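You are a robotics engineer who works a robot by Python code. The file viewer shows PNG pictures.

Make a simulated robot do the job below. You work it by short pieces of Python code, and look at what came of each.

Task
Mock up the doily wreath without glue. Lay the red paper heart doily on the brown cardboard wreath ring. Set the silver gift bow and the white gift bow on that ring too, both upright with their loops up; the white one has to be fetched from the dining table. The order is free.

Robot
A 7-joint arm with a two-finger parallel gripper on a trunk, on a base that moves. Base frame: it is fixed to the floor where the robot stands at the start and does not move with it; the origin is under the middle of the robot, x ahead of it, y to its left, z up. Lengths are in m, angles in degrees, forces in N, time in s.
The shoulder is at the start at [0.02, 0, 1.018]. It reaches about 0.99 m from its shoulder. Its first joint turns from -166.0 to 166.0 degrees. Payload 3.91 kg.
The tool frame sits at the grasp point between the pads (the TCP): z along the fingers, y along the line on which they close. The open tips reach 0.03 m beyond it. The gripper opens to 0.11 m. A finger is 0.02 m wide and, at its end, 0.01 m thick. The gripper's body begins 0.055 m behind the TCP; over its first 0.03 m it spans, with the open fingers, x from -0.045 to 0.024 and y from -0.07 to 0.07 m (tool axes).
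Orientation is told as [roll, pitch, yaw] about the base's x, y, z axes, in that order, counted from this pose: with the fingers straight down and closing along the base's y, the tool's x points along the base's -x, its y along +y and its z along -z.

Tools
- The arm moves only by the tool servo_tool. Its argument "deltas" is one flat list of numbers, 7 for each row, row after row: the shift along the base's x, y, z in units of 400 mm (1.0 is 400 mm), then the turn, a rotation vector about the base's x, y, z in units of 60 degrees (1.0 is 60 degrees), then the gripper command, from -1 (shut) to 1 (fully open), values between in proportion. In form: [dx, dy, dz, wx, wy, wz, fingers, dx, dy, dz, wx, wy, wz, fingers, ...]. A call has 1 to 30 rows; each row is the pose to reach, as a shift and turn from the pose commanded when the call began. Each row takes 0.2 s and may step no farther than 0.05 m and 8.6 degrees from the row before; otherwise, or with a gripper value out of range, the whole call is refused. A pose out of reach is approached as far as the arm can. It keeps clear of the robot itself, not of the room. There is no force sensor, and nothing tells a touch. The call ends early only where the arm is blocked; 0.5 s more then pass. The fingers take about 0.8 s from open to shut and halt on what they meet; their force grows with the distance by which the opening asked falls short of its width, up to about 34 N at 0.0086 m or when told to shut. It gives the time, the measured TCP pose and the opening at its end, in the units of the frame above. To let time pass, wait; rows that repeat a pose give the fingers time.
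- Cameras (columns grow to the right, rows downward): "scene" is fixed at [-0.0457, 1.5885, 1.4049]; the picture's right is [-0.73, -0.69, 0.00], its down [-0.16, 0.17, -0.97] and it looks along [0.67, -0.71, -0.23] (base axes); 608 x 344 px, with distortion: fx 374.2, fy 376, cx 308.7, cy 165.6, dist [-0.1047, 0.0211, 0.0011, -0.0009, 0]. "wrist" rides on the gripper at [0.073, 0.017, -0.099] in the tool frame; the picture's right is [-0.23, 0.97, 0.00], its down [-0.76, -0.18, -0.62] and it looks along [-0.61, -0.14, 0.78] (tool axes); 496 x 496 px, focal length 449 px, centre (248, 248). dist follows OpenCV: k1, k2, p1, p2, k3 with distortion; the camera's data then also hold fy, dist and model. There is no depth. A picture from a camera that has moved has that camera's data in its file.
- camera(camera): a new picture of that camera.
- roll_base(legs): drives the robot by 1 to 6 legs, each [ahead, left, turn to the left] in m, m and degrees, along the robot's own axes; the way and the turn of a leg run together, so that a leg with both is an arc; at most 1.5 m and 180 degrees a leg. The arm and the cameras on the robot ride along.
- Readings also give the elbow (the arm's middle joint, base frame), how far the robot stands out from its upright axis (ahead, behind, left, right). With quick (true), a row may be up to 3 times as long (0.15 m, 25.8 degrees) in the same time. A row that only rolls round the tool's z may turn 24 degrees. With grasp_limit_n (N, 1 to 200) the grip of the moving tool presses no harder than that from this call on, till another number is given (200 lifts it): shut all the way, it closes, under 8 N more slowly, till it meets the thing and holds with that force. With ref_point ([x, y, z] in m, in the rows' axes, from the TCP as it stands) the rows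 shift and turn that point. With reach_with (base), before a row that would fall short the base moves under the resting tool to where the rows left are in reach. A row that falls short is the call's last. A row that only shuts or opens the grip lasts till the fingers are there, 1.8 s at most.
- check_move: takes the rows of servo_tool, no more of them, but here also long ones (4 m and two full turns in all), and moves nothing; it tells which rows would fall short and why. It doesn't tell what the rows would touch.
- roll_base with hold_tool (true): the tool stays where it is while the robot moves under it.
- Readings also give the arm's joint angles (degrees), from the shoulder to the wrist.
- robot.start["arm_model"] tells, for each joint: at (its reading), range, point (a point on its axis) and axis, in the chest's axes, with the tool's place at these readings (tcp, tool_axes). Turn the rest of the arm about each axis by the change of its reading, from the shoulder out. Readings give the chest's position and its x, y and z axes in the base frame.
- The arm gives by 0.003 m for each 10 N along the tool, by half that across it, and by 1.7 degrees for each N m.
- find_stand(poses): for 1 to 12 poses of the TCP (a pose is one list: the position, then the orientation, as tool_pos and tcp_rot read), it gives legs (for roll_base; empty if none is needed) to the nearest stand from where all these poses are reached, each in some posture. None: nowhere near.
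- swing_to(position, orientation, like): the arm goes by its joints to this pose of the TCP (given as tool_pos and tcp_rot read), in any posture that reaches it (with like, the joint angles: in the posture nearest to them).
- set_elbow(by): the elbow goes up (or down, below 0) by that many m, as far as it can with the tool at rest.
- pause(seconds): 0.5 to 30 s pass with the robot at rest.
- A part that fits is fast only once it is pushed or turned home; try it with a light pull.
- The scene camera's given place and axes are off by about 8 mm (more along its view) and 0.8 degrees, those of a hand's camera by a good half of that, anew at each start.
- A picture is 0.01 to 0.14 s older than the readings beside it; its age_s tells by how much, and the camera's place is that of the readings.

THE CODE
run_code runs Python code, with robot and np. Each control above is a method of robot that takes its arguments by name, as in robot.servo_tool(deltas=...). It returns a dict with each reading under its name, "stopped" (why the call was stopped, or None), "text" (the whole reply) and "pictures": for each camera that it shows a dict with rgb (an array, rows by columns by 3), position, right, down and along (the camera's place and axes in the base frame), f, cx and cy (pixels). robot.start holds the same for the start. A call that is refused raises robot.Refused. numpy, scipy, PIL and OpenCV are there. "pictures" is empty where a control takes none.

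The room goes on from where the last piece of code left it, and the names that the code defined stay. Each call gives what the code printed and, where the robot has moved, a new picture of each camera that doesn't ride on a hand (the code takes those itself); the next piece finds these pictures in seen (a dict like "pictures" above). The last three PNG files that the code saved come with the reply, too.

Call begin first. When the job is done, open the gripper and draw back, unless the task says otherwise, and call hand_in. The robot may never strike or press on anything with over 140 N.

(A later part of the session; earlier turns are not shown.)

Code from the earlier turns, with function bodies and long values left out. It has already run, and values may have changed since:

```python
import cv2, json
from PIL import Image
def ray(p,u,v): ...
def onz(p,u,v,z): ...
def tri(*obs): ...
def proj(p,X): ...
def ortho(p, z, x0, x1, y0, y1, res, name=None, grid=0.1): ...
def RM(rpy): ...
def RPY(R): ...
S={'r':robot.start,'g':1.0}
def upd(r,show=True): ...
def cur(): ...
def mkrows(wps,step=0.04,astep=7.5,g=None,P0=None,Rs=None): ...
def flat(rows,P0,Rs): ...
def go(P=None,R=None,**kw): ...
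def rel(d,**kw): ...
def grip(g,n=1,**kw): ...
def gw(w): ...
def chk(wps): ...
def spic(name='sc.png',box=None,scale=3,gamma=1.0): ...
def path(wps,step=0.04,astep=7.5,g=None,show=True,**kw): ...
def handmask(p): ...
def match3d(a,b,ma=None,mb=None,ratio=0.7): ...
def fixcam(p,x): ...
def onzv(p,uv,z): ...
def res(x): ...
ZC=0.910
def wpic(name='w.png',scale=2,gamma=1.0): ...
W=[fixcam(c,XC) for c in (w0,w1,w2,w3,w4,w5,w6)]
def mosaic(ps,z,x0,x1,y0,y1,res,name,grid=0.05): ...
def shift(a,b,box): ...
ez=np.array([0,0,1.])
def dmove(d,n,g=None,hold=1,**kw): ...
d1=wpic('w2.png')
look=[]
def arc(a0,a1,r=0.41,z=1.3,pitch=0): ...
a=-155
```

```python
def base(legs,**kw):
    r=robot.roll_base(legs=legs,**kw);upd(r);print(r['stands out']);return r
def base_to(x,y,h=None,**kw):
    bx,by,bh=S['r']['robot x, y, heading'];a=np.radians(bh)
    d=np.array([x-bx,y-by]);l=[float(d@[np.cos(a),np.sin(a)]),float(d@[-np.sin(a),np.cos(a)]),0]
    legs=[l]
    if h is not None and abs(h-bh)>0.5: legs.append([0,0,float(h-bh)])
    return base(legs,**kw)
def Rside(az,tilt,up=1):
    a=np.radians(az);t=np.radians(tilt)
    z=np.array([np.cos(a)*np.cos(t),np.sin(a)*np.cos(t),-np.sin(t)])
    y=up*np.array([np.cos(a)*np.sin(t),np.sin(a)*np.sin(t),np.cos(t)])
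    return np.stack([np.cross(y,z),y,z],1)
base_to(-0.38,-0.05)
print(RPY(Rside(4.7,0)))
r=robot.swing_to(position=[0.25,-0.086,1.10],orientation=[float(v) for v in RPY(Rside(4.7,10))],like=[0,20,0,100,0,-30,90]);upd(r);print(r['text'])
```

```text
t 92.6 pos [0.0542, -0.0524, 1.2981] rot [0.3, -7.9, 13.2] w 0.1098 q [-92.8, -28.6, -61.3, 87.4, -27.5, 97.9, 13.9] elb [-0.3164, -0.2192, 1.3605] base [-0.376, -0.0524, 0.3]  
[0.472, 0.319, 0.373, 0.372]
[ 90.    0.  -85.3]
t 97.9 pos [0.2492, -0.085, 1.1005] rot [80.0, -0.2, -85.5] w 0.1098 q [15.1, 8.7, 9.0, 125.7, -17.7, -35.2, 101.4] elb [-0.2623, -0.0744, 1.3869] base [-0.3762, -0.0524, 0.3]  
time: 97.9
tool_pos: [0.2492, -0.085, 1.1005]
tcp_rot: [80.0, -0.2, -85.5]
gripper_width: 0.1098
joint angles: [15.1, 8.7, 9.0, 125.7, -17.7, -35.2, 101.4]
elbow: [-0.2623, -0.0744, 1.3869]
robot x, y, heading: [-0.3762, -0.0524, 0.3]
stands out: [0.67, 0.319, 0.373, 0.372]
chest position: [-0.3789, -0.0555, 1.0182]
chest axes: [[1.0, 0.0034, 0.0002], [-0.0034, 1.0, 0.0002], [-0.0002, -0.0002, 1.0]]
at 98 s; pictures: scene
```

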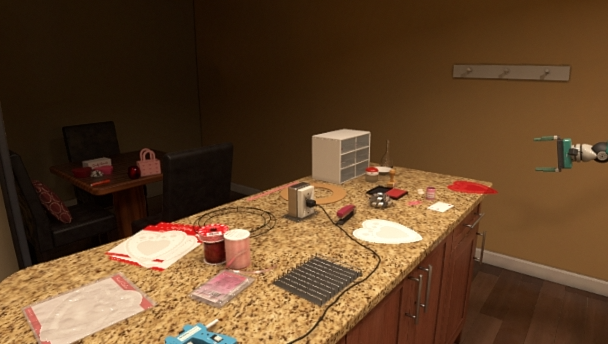

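```python
go([0.33,-0.08,0.98],Rside(4.7,0),g=gw(0.06))
e1=wpic('w1.png')
go([0.345,-0.078,0.912],Rside(4.7,0),step=0.03)
e2=wpic('w2.png')
print(proj(e1,[0.4016,-0.0738,0.91])*2,proj(e2,[0.4016,-0.0738,0.91])*2)
_=spic('sc.png',(440,140,580,240),7)
```

```text
t 99.8 pos [0.3312, -0.081, 0.9796] rot [90.1, 0.2, -85.2] w 0.0597 q [12.5, 35.5, 8.5, 114.4, -11.8, -59.4, 91.4] elb [-0.1106, -0.1011, 1.3049] base [-0.3761, -0.0524, 0.3]  
t 100.9 pos [0.3451, -0.0781, 0.9129] rot [89.8, 0.1, -85.2] w 0.0597 q [11.8, 45.2, 8.3, 110.1, -11.6, -64.1, 89.1] elb [-0.065, -0.1102, 1.2575] base [-0.3762, -0.0524, 0.3]  
[[187.0195 337.0257]] [[508.7751 306.2789]]
at 101 s; pictures: scene, w1.png, w2.png, sc.png
```

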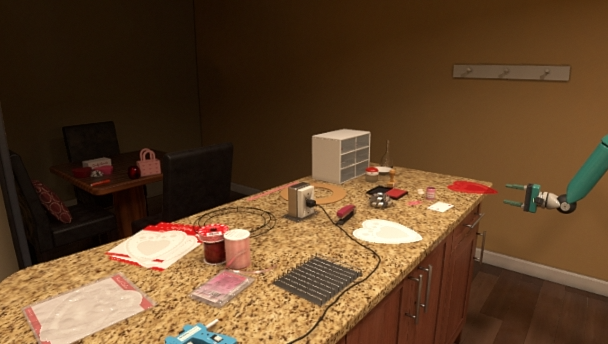

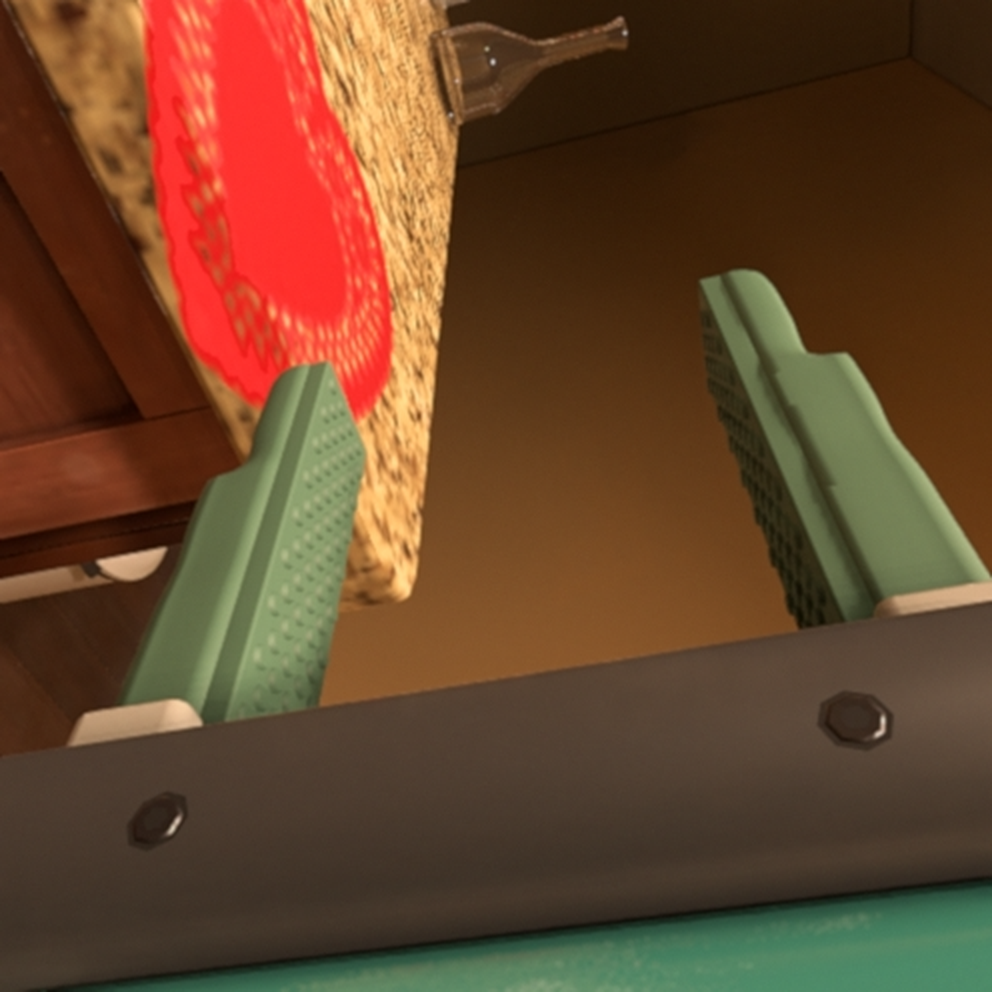

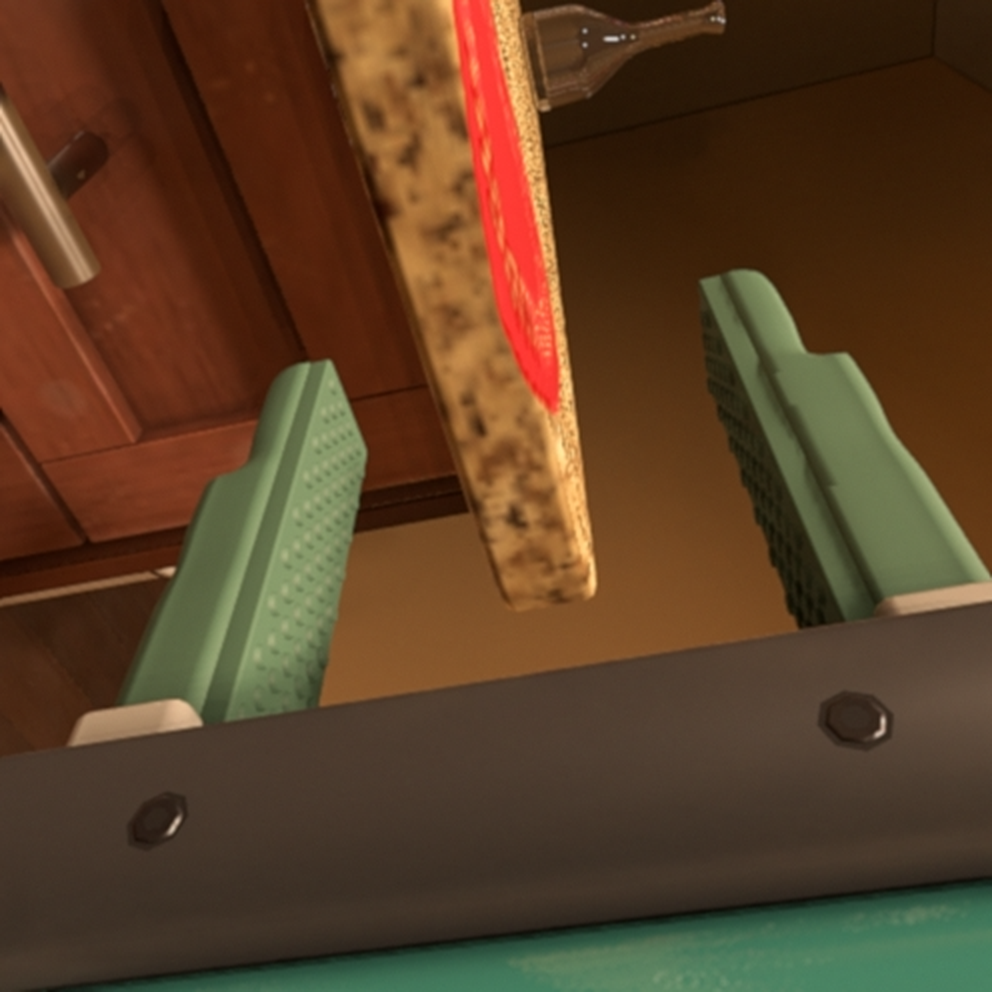

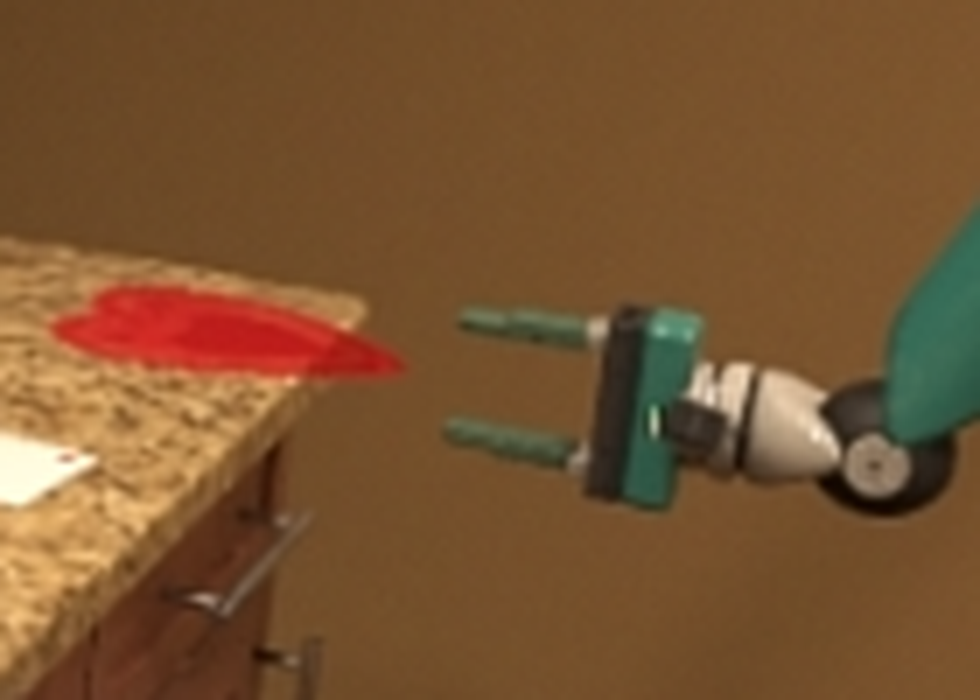

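```python
def line3(pa,a1,a2,pb,b1,b2):
    o,d1_=ray(pa,*a1);_,d2_=ray(pa,*a2);n=np.cross(d1_,d2_)
    out=[]
    for b in (b1,b2):
        o2,d=ray(pb,*b);t=(o-o2)@n/(d@n);out.append(o2+t*d)
    return out
print(line3(e1,(10,0),(122,230),e2,(155,0),(225,213)))
go([0.385,-0.0755,0.912],Rside(4.7,0),step=0.015,g=gw(0.04))
go([0.408,-0.0735,0.9115],Rside(4.7,0),step=0.008)
e3=wpic('w2.png')
_=spic('sc.png',(440,140,580,240),7)
```

```text
[array([ 0.468 , -0.0185,  0.8764]), array([ 0.4666, -0.1306,  0.8793])]
t 102.0 pos [0.3832, -0.0743, 0.9117] rot [90.2, -0.4, -85.2] w 0.0401 q [10.3, 48.7, 7.5, 102.2, -11.4, -60.3, 89.6] elb [-0.0527, -0.1032, 1.2369] base [-0.3762, -0.0524, 0.3]  
t 103.2 pos [0.4097, -0.0738, 0.9116] rot [89.8, 0.1, -85.2] w 0.0401 q [10.0, 50.9, 7.9, 97.1, -11.4, -57.0, 90.1] elb [-0.0439, -0.1037, 1.2272] base [-0.3762, -0.0524, 0.3]
at 103 s; pictures: scene, w2.png, sc.png
```

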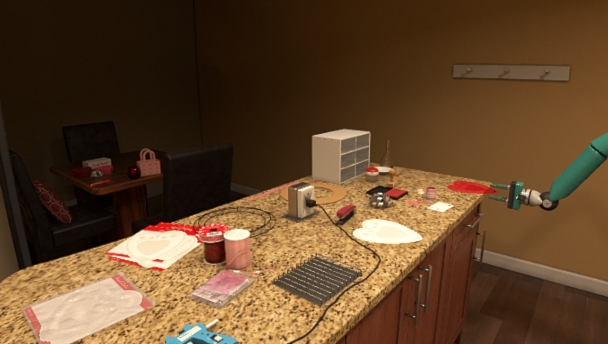

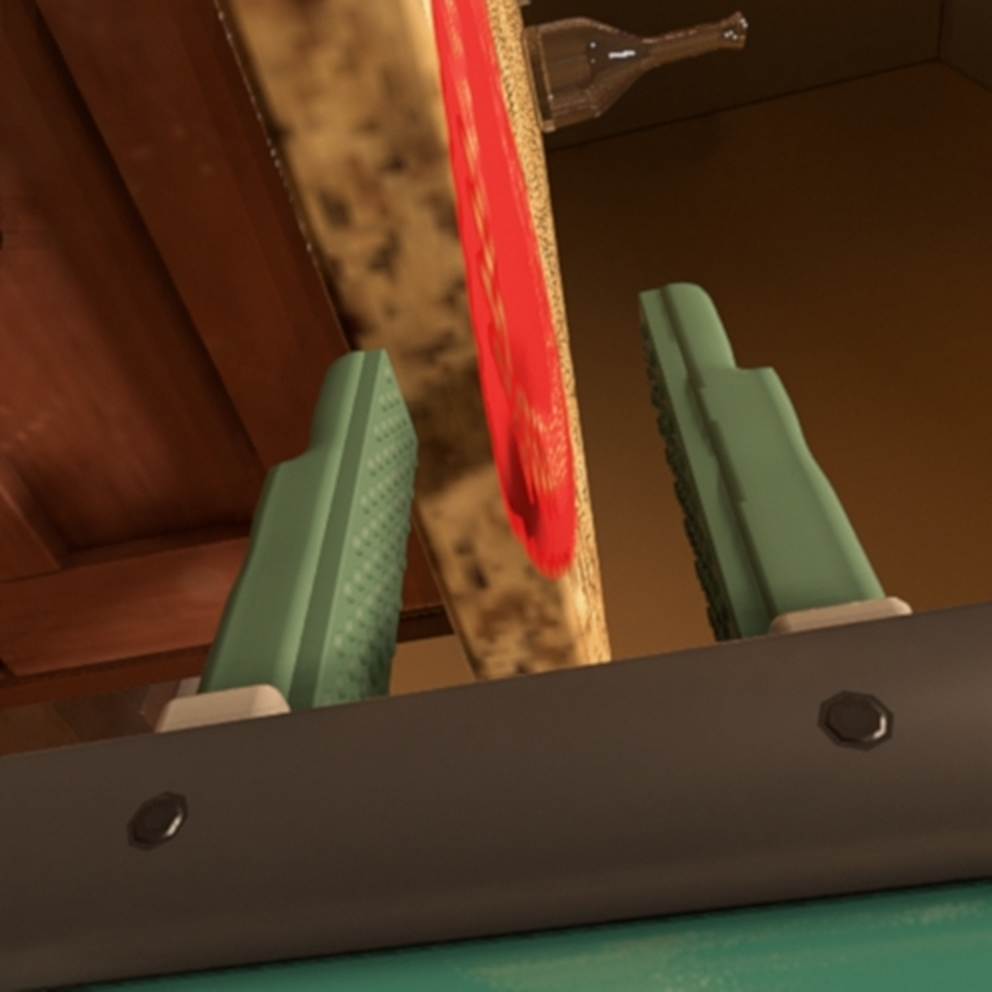

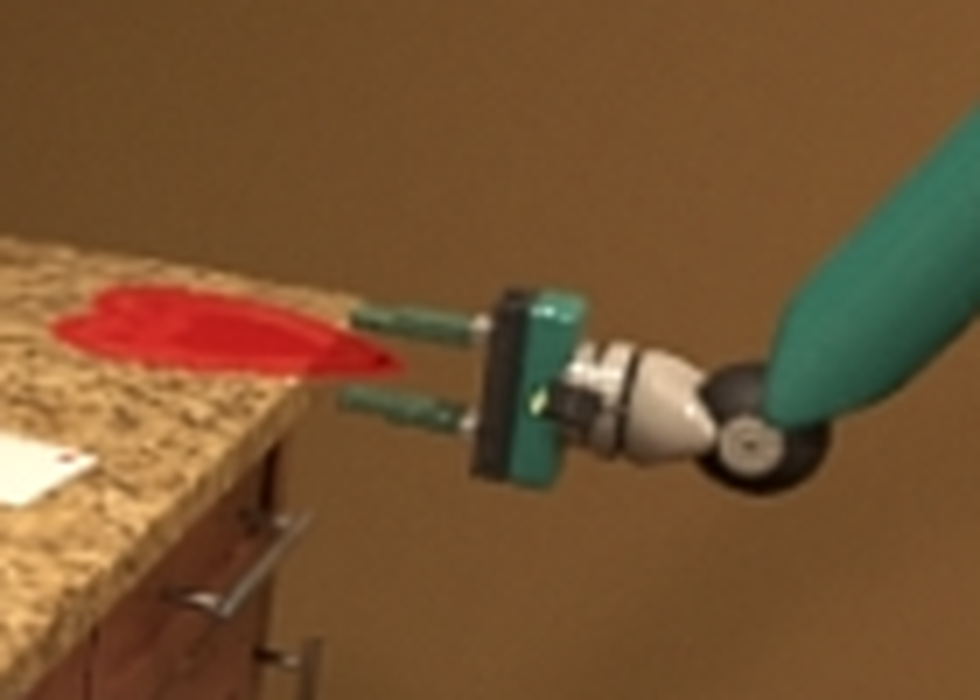

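```python
rows=[]
for w_ in [0.03,0.02,0.012,0.006,0.0,0,0,0,0]: rows+=[0,0,0,0,0,0,gw(w_)]
S['g']=-1
upd(robot.servo_tool(deltas=rows))
e4=wpic('w1.png')
dmove([0,0,0.05],8)
e5=wpic('w2.png')
_=spic('sc.png',(440,140,580,240),7)
```

```text
t 105.5 pos [0.4097, -0.0737, 0.9113] rot [90.0, 0.3, -85.1] w 0.0013 q [10.1, 51.1, 8.0, 97.1, -11.5, -57.5, 90.3] elb [-0.0429, -0.1073, 1.2234] base [-0.3762, -0.0524, 0.3]  
t 107.7 pos [0.4086, -0.0741, 0.9608] rot [90.0, 0.3, -85.1] w 0.0013 q [10.7, 45.2, 8.8, 98.9, -11.3, -53.4, 90.9] elb [-0.067, -0.1036, 1.2582] base [-0.3762, -0.0524, 0.3]
at 108 s; pictures: scene, w1.png, w2.png, sc.png
```

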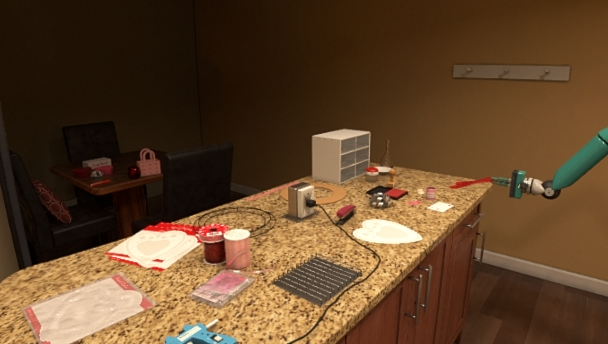

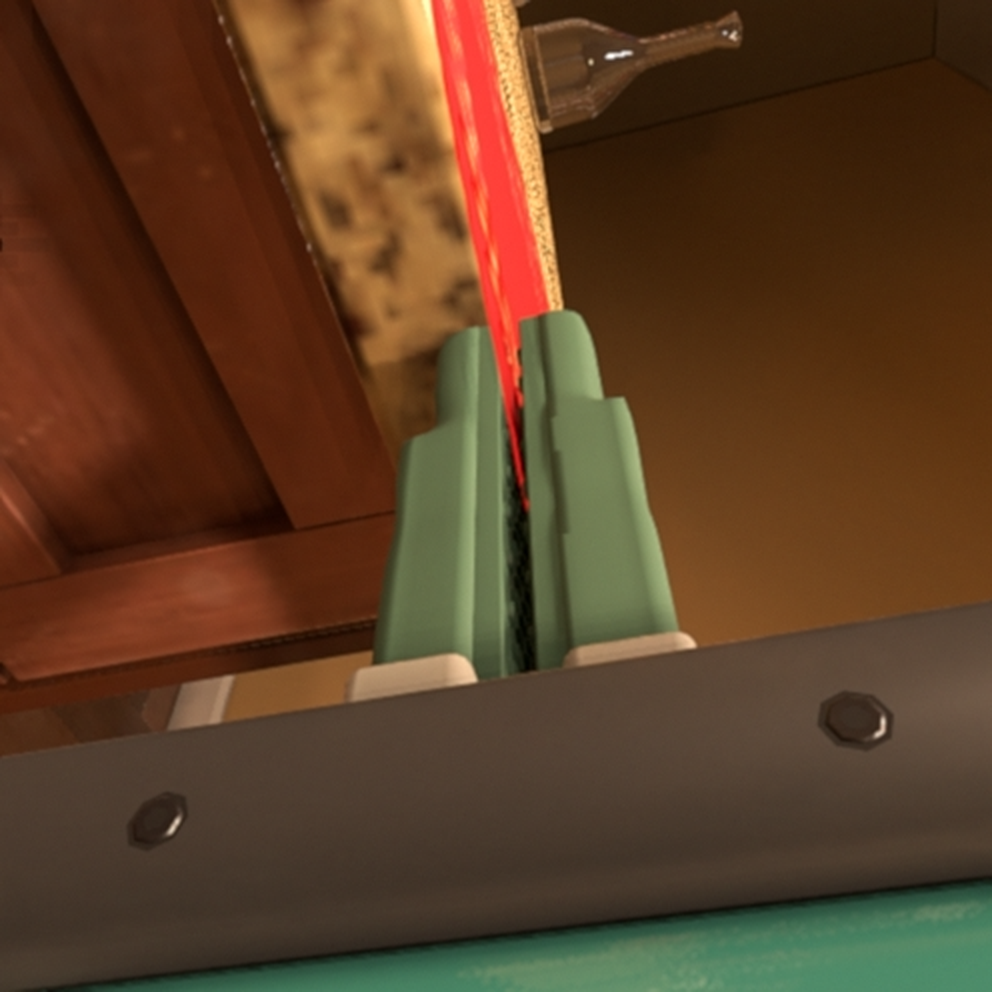

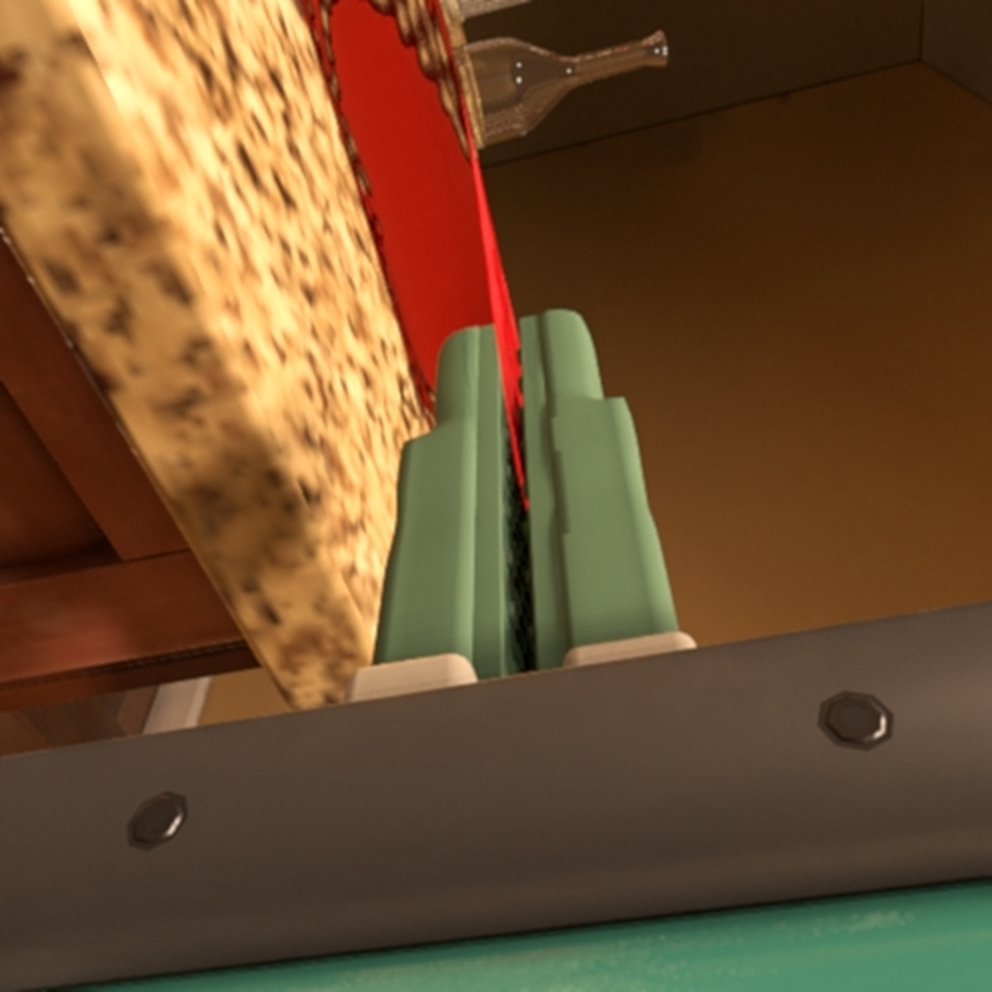

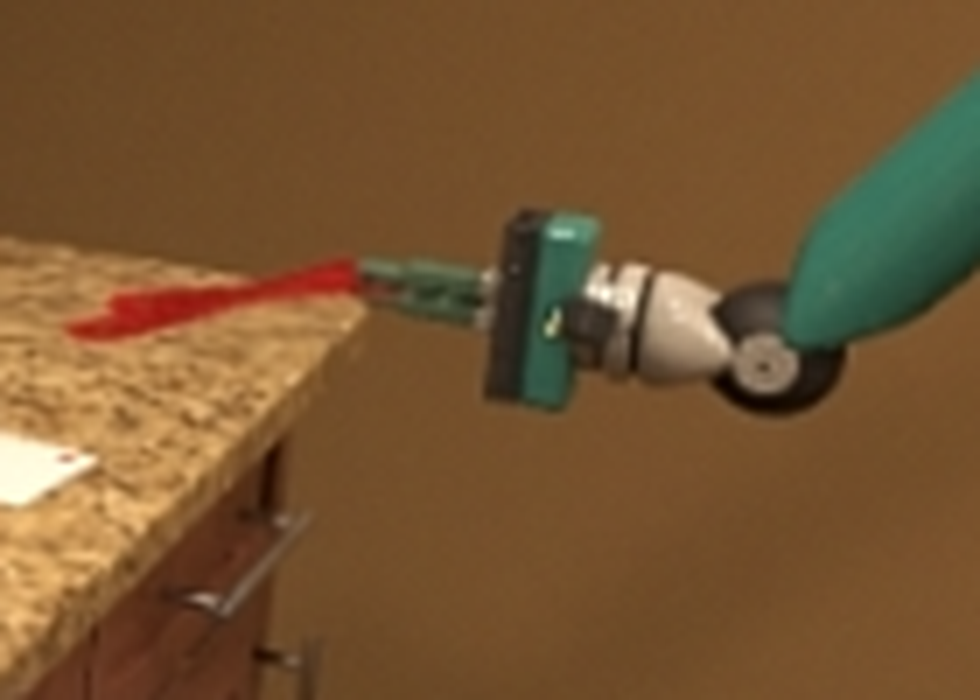

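```python
dmove([0,0,0.12],10)
go([0.40,-0.05,1.22],Rside(4.7,10),step=0.02)
robot.pause(seconds=1)
e6=wpic('w2.png')
s1=spic('sc.png',(420,70,580,230),6)
```

```text
t 110.1 pos [0.4104, -0.0753, 1.0796] rot [90.0, 0.3, -85.1] w 0.0013 q [11.0, 33.1, 9.1, 98.6, -12.0, -41.5, 94.4] elb [-0.1232, -0.0958, 1.3152] base [-0.3762, -0.0524, 0.3]  
t 112.9 pos [0.3999, -0.0499, 1.2194] rot [80.2, -0.1, -85.6] w 0.0013 q [11.7, 20.7, 13.3, 90.5, -13.1, -11.0, 97.6] elb [-0.1899, -0.0799, 1.3601] base [-0.3762, -0.0524, 0.3]
at 114 s; pictures: scene, w2.png, sc.png
```

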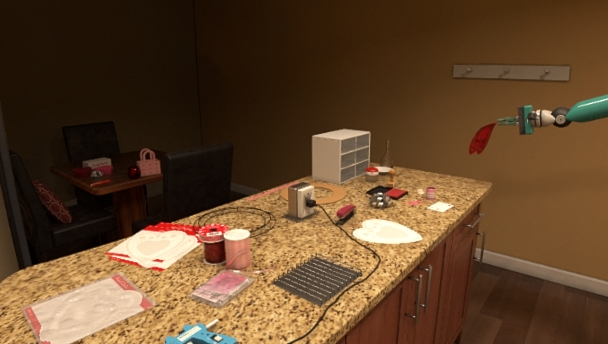

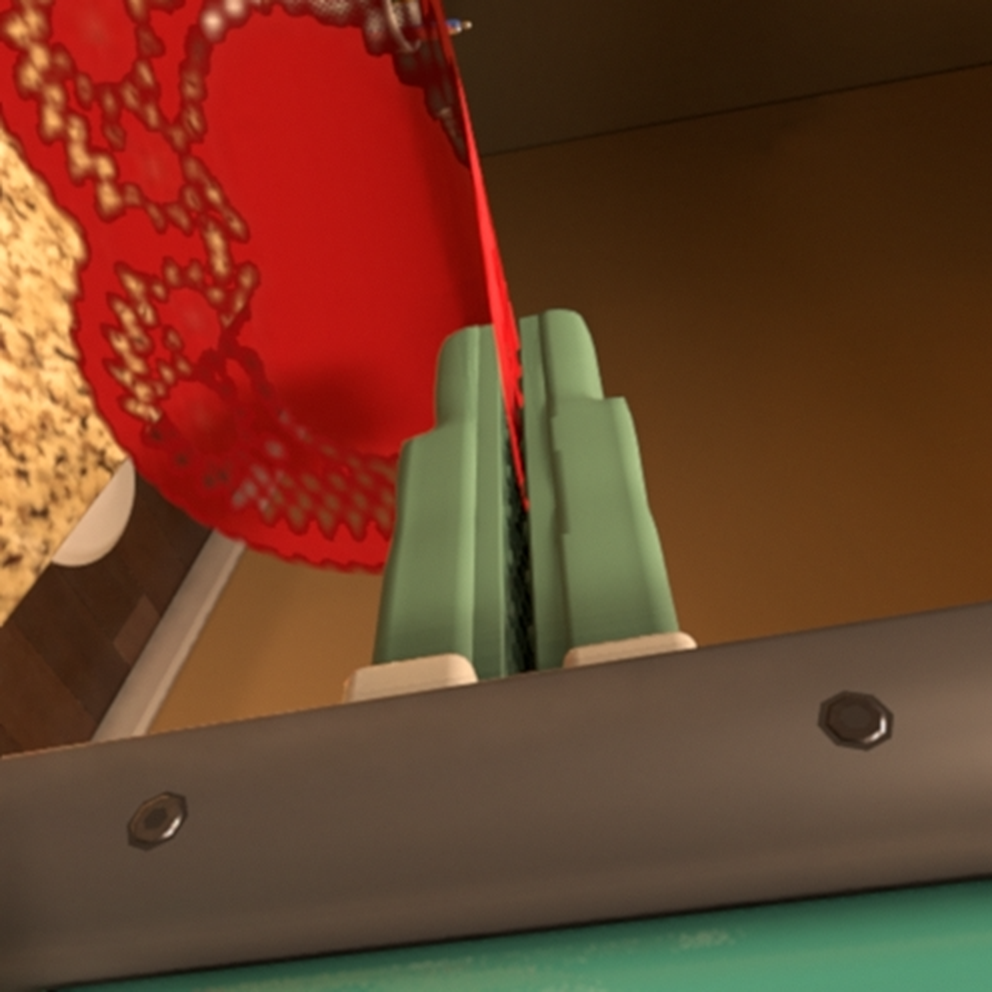

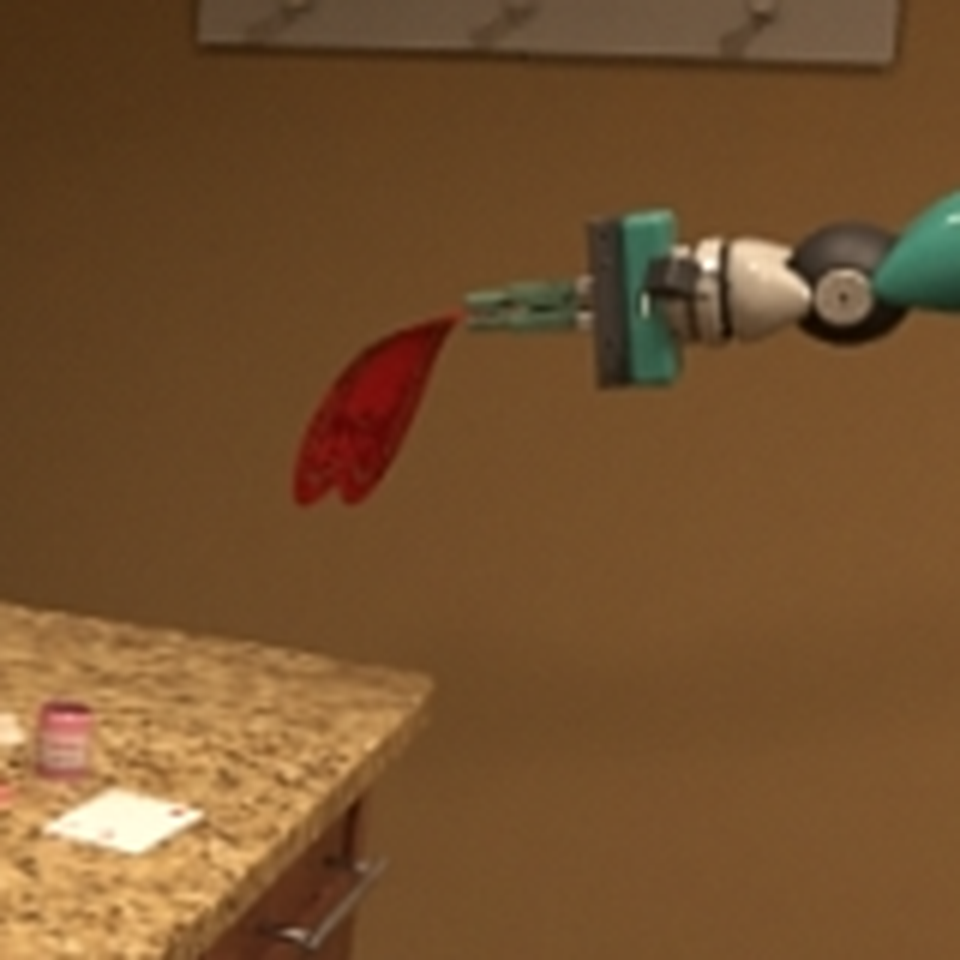

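```python
N,e=tri((e6,80/2,250/2),(s1,420+338/6,70+485/6));print(N,e,N-e6['tp'])
go([0.22,-0.05,1.25],Rside(4.7,20),step=0.03)
base([[0.2,0.38,0],[0.0,0,4.4]])
base_to(0.05,0.33)
e7=wpic('w2.png')
```

```text
[ 0.4909 -0.0306  1.102 ] [0.004, 0.004] [ 0.091   0.0193 -0.1174]
t 118.6 pos [0.2185, -0.0499, 1.2521] rot [69.7, 0.2, -85.4] w 0.0013 q [95.5, 29.1, 114.0, 113.8, 92.0, -23.6, -22.9] elb [-0.3385, -0.2253, 1.3591] base [-0.3762, -0.0524, 0.3]  
t 125.4 pos [0.4168, 0.378, 1.2538] rot [69.6, 0.1, -81.0] w 0.0013 q [95.4, 29.2, 113.9, 113.7, 91.9, -23.6, -22.9] elb [-0.1263, 0.1566, 1.3589] base [-0.1837, 0.3242, 5.1]  
[0.631, 0.333, 0.373, 0.372]
t 129.6 pos [0.6503, 0.381, 1.2521] rot [69.6, 0.1, -81.0] w 0.0013 q [95.4, 29.2, 113.9, 113.7, 92.0, -23.6, -23.0] elb [0.1102, 0.1586, 1.3568] base [0.0558, 0.3287, 4.7]  
[0.631, 0.323, 0.372, 0.373]
at 130 s; pictures: scene, w2.png
```

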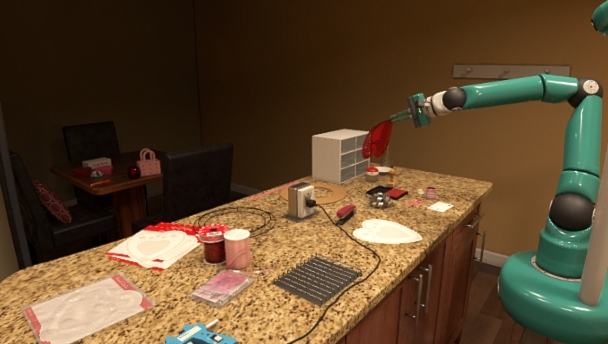

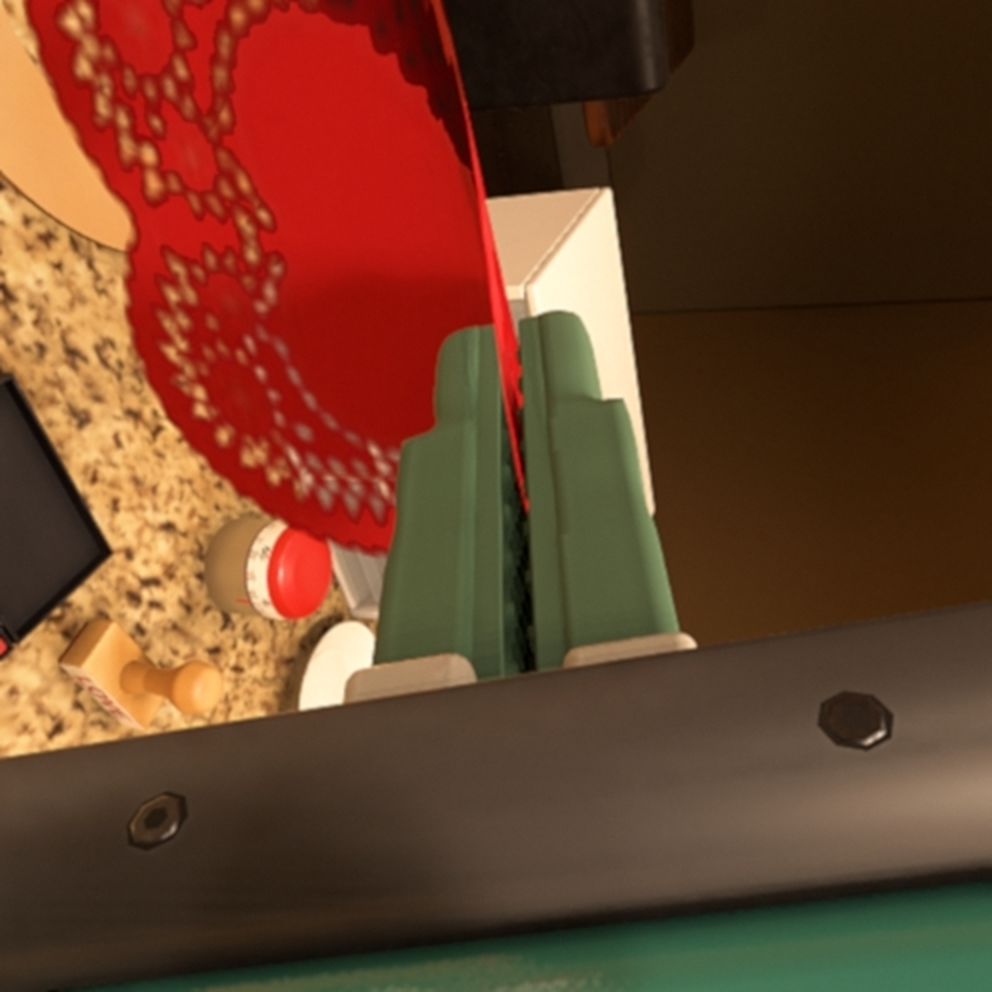

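```python
print(onz(e7,110/2,552/2,0.918), onz(W[2],296/2,312/2,0.918))
# ring fit from earlier view
p=W[2];hsv=cv2.cvtColor(p['rgb'],cv2.COLOR_RGB2HSV)
outer=[(398,570),(420,505),(500,455),(610,437),(700,460),(755,505),(768,560),(745,620),(440,655)]
inner=[(471,585),(500,533),(590,503),(670,525),(695,570),(660,628),(570,651),(500,635)]
def circ(P):
    A=np.c_[2*P[:,:2],np.ones(len(P))];s=np.linalg.lstsq(A,(P[:,:2]**2).sum(1),rcond=None)[0];return s[:2],np.sqrt(s[2]+s[0]**2+s[1]**2)
print(circ(np.array([onz(p,u/2,v/2,0.914) for u,v in outer])),circ(np.array([onz(p,u/2,v/2,0.914) for u,v in inner])))
base_to(0.07,0.45)
az=30;u=np.array([np.cos(np.radians(az)),np.sin(np.radians(az)),0]);v=np.cross(ez,u)
T=np.array([0.915,0.513,0])
def at(s,z): return T+s*u+z*ez
lay=[(at(0.11,1.16),Rside(az,10)),(at(0.11,1.07),Rside(az,10)),(at(0.07,1.03),Rside(az,15)),(at(0.035,0.99),Rside(az,22)),(at(0.016,0.957),Rside(az,35)),(at(0.016,0.947),Rside(az,50))]
_=chk([(at(0.0,1.22),Rside(az,15))]+lay)
```

```text
[0.8328 0.2183 0.918 ] [0.8296 0.2184 0.918 ]
(array([0.9853, 0.4731]), np.float64(0.1405824356084567)) (array([0.9873, 0.4751]), np.float64(0.08467990243207486))
t 132.4 pos [0.6635, 0.5022, 1.2542] rot [69.6, 0.1, -81.0] w 0.0013 q [95.4, 29.2, 113.9, 113.7, 92.0, -23.7, -23.0] elb [0.1227, 0.2784, 1.3555] base [0.0652, 0.4487, 4.8]  
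[0.63, 0.325, 0.372, 0.371]
every row is in reach
at 132 s; pictures: scene
```

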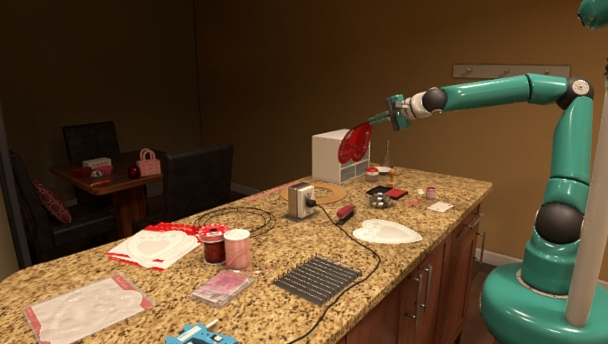

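```python
C=np.array([0.986,0.474,0.914])
T=np.array([0.910,0.511,0])
path([(at(0.0,1.23),Rside(az,15)),(at(0.11,1.17),Rside(az,10)),(at(0.11,1.10),Rside(az,10))],step=0.02,astep=4)
robot.pause(seconds=1)
f1=wpic('w2.png')
s1=spic('sc.png',(240,110,420,230),6)
```

```text
t 137.6 pos [1.0047, 0.5666, 1.0985] rot [80.1, 0.0, -59.8] w 0.0013 q [26.6, 83.8, 98.1, 44.6, 108.6, -21.2, -110.1] elb [0.4526, 0.3483, 1.0644] base [0.0653, 0.4487, 4.8]
at 139 s; pictures: scene, w2.png, sc.png
```

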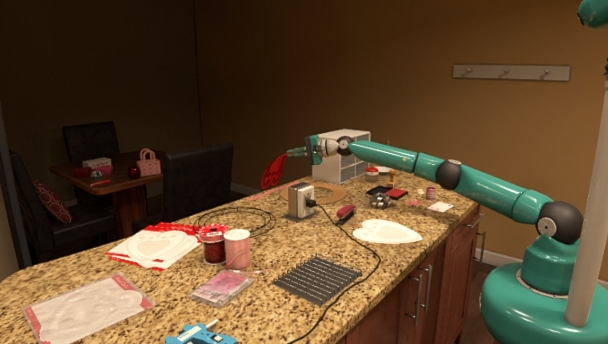

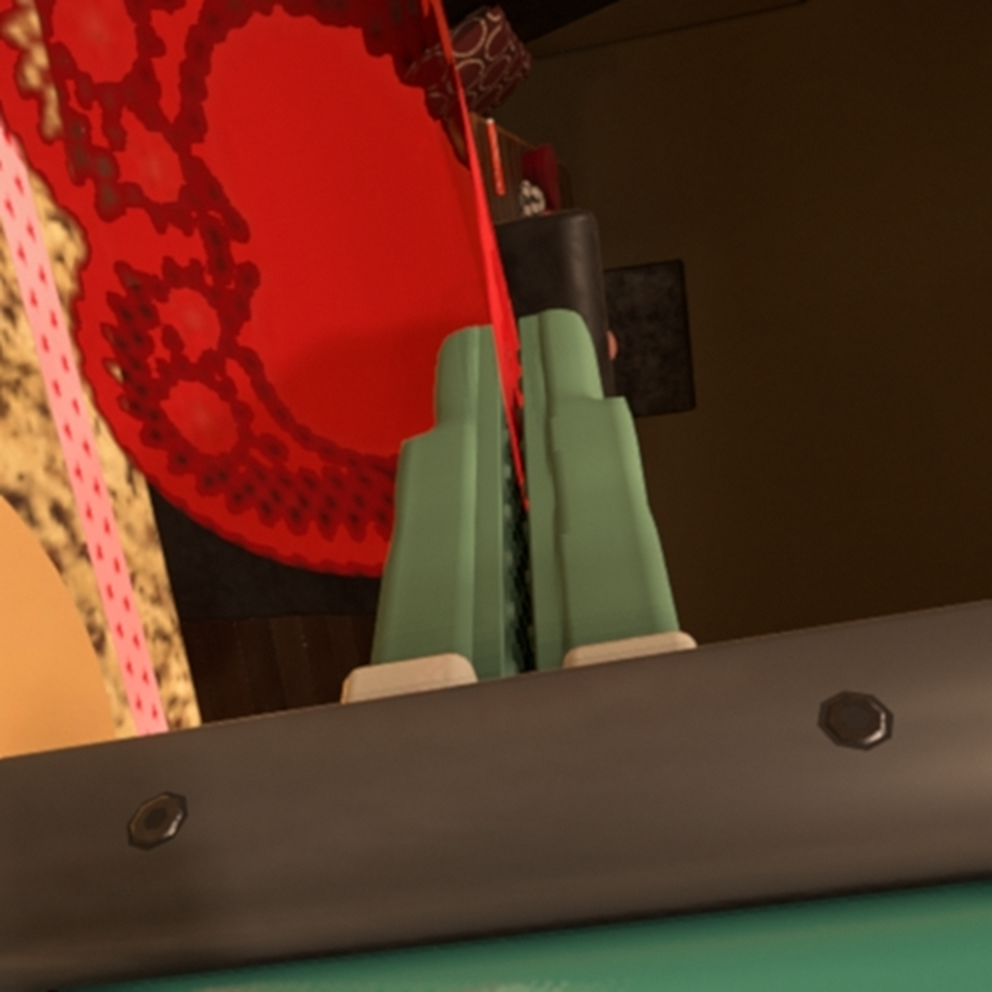

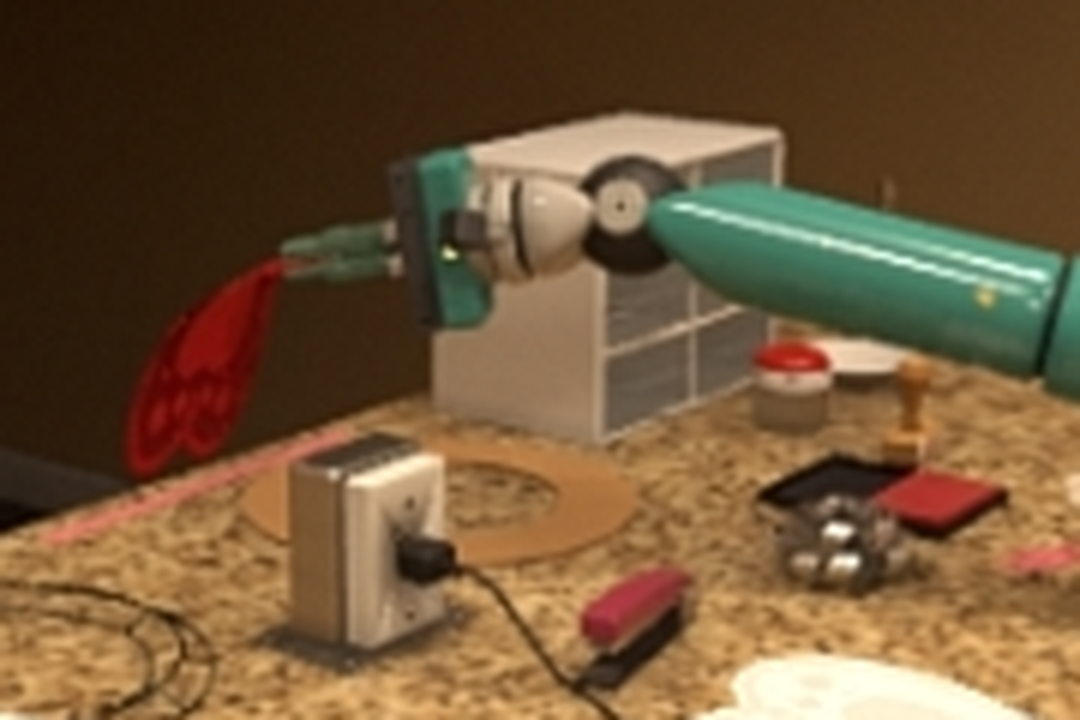

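```python
print('strip',onz(f1,20/2,270/2,ZC),onz(f1,135/2,735/2,ZC),'edge',onz(f1,200/2,720/2,ZC),'ring',onz(f1,115/2,735/2,.914),onz(f1,2/2,498/2,.914))
upd(robot.set_elbow(by=0.15))
path([(at(0.105,1.065),Rside(az,10))],step=0.01,astep=4)
f2=wpic('w2.png')
s1=spic('sc.png',(240,110,420,230),6)
```

```text
strip [1.1313 0.6292 0.91  ] [1.1441 0.4649 0.91  ] edge [1.1825 0.4541 0.91  ] ring [1.1297 0.4713 0.914 ] [1.102  0.5592 0.914 ]
t 140.6 pos [1.005, 0.5662, 1.0989] rot [80.1, -0.1, -59.7] w 0.0013 q [25.4, 72.6, 70.8, 44.3, 160.4, -13.5, -135.6] elb [0.4436, 0.3583, 1.1213] base [0.0653, 0.4486, 4.8]  
t 141.9 pos [1.0015, 0.5626, 1.0662] rot [80.0, -0.1, -60.3] w 0.0013 q [27.7, 74.7, 71.8, 48.9, 158.5, -9.7, -135.8] elb [0.4412, 0.3428, 1.1045] base [0.0653, 0.4486, 4.8]
at 142 s; pictures: scene, w2.png, sc.png
```

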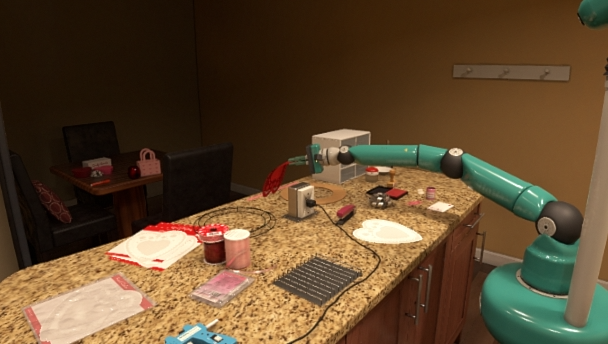

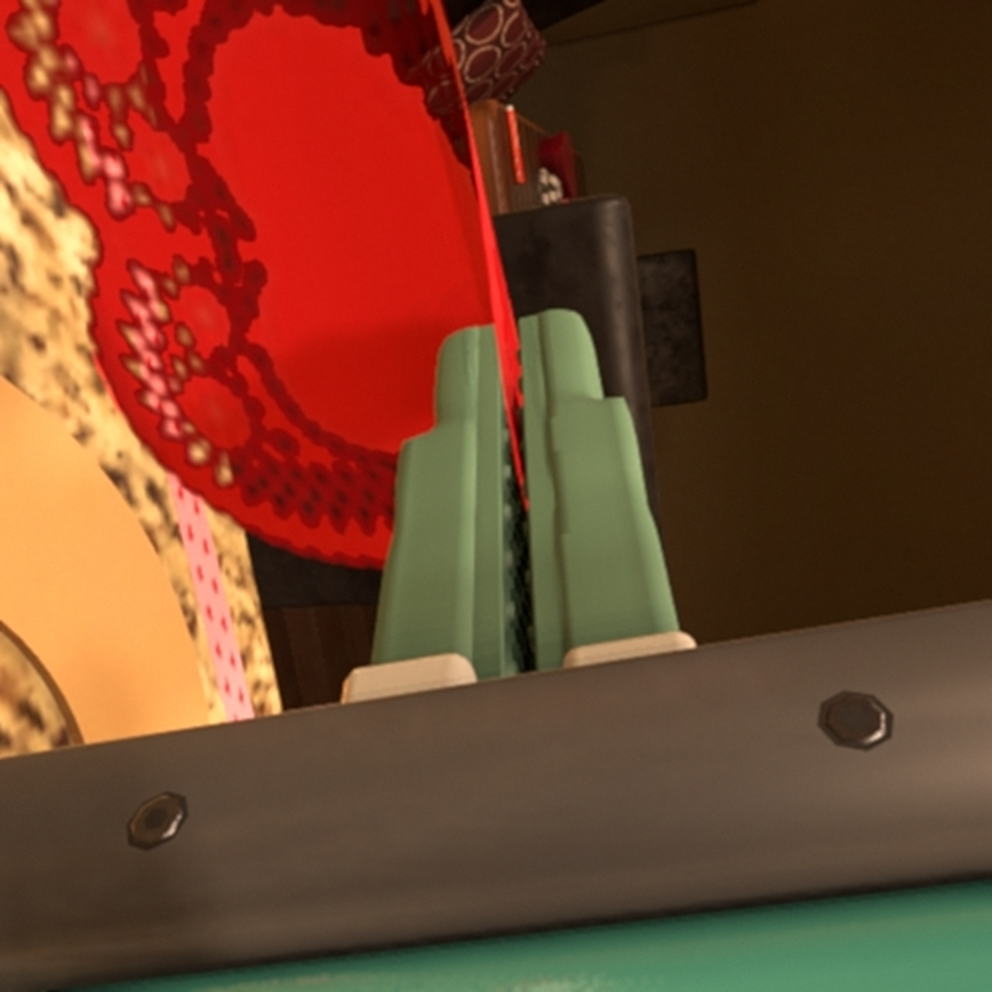

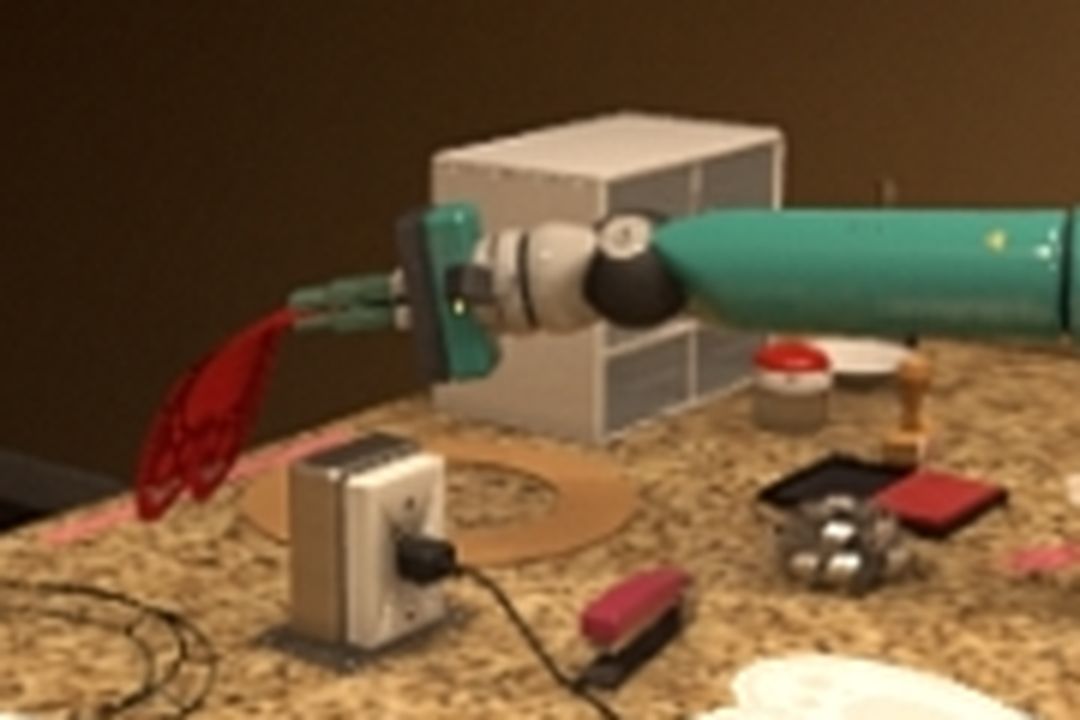

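```python
lay=[(at(0.098,1.048),Rside(az,11)),(at(0.07,1.028),Rside(az,16)),(at(0.042,1.0),Rside(az,23))]
chk(lay+[(at(0.022,0.975),Rside(az,30)),(at(0.012,0.957),Rside(az,38)),(at(0.012,0.947),Rside(az,50))])
path(lay,step=0.006,astep=1.5)
f3=wpic('w2.png')
s1=spic('sc.png',(240,110,420,230),6)
```

```text
every row is in reach
t 146.9 pos [0.9452, 0.5327, 0.9992] rot [67.3, 0.1, -60.0] w 0.0013 q [36.4, 68.3, 65.1, 66.1, 138.8, -11.3, -109.3] elb [0.4124, 0.2913, 1.1394] base [0.0653, 0.4486, 4.8]
at 147 s; pictures: scene, w2.png, sc.png
```

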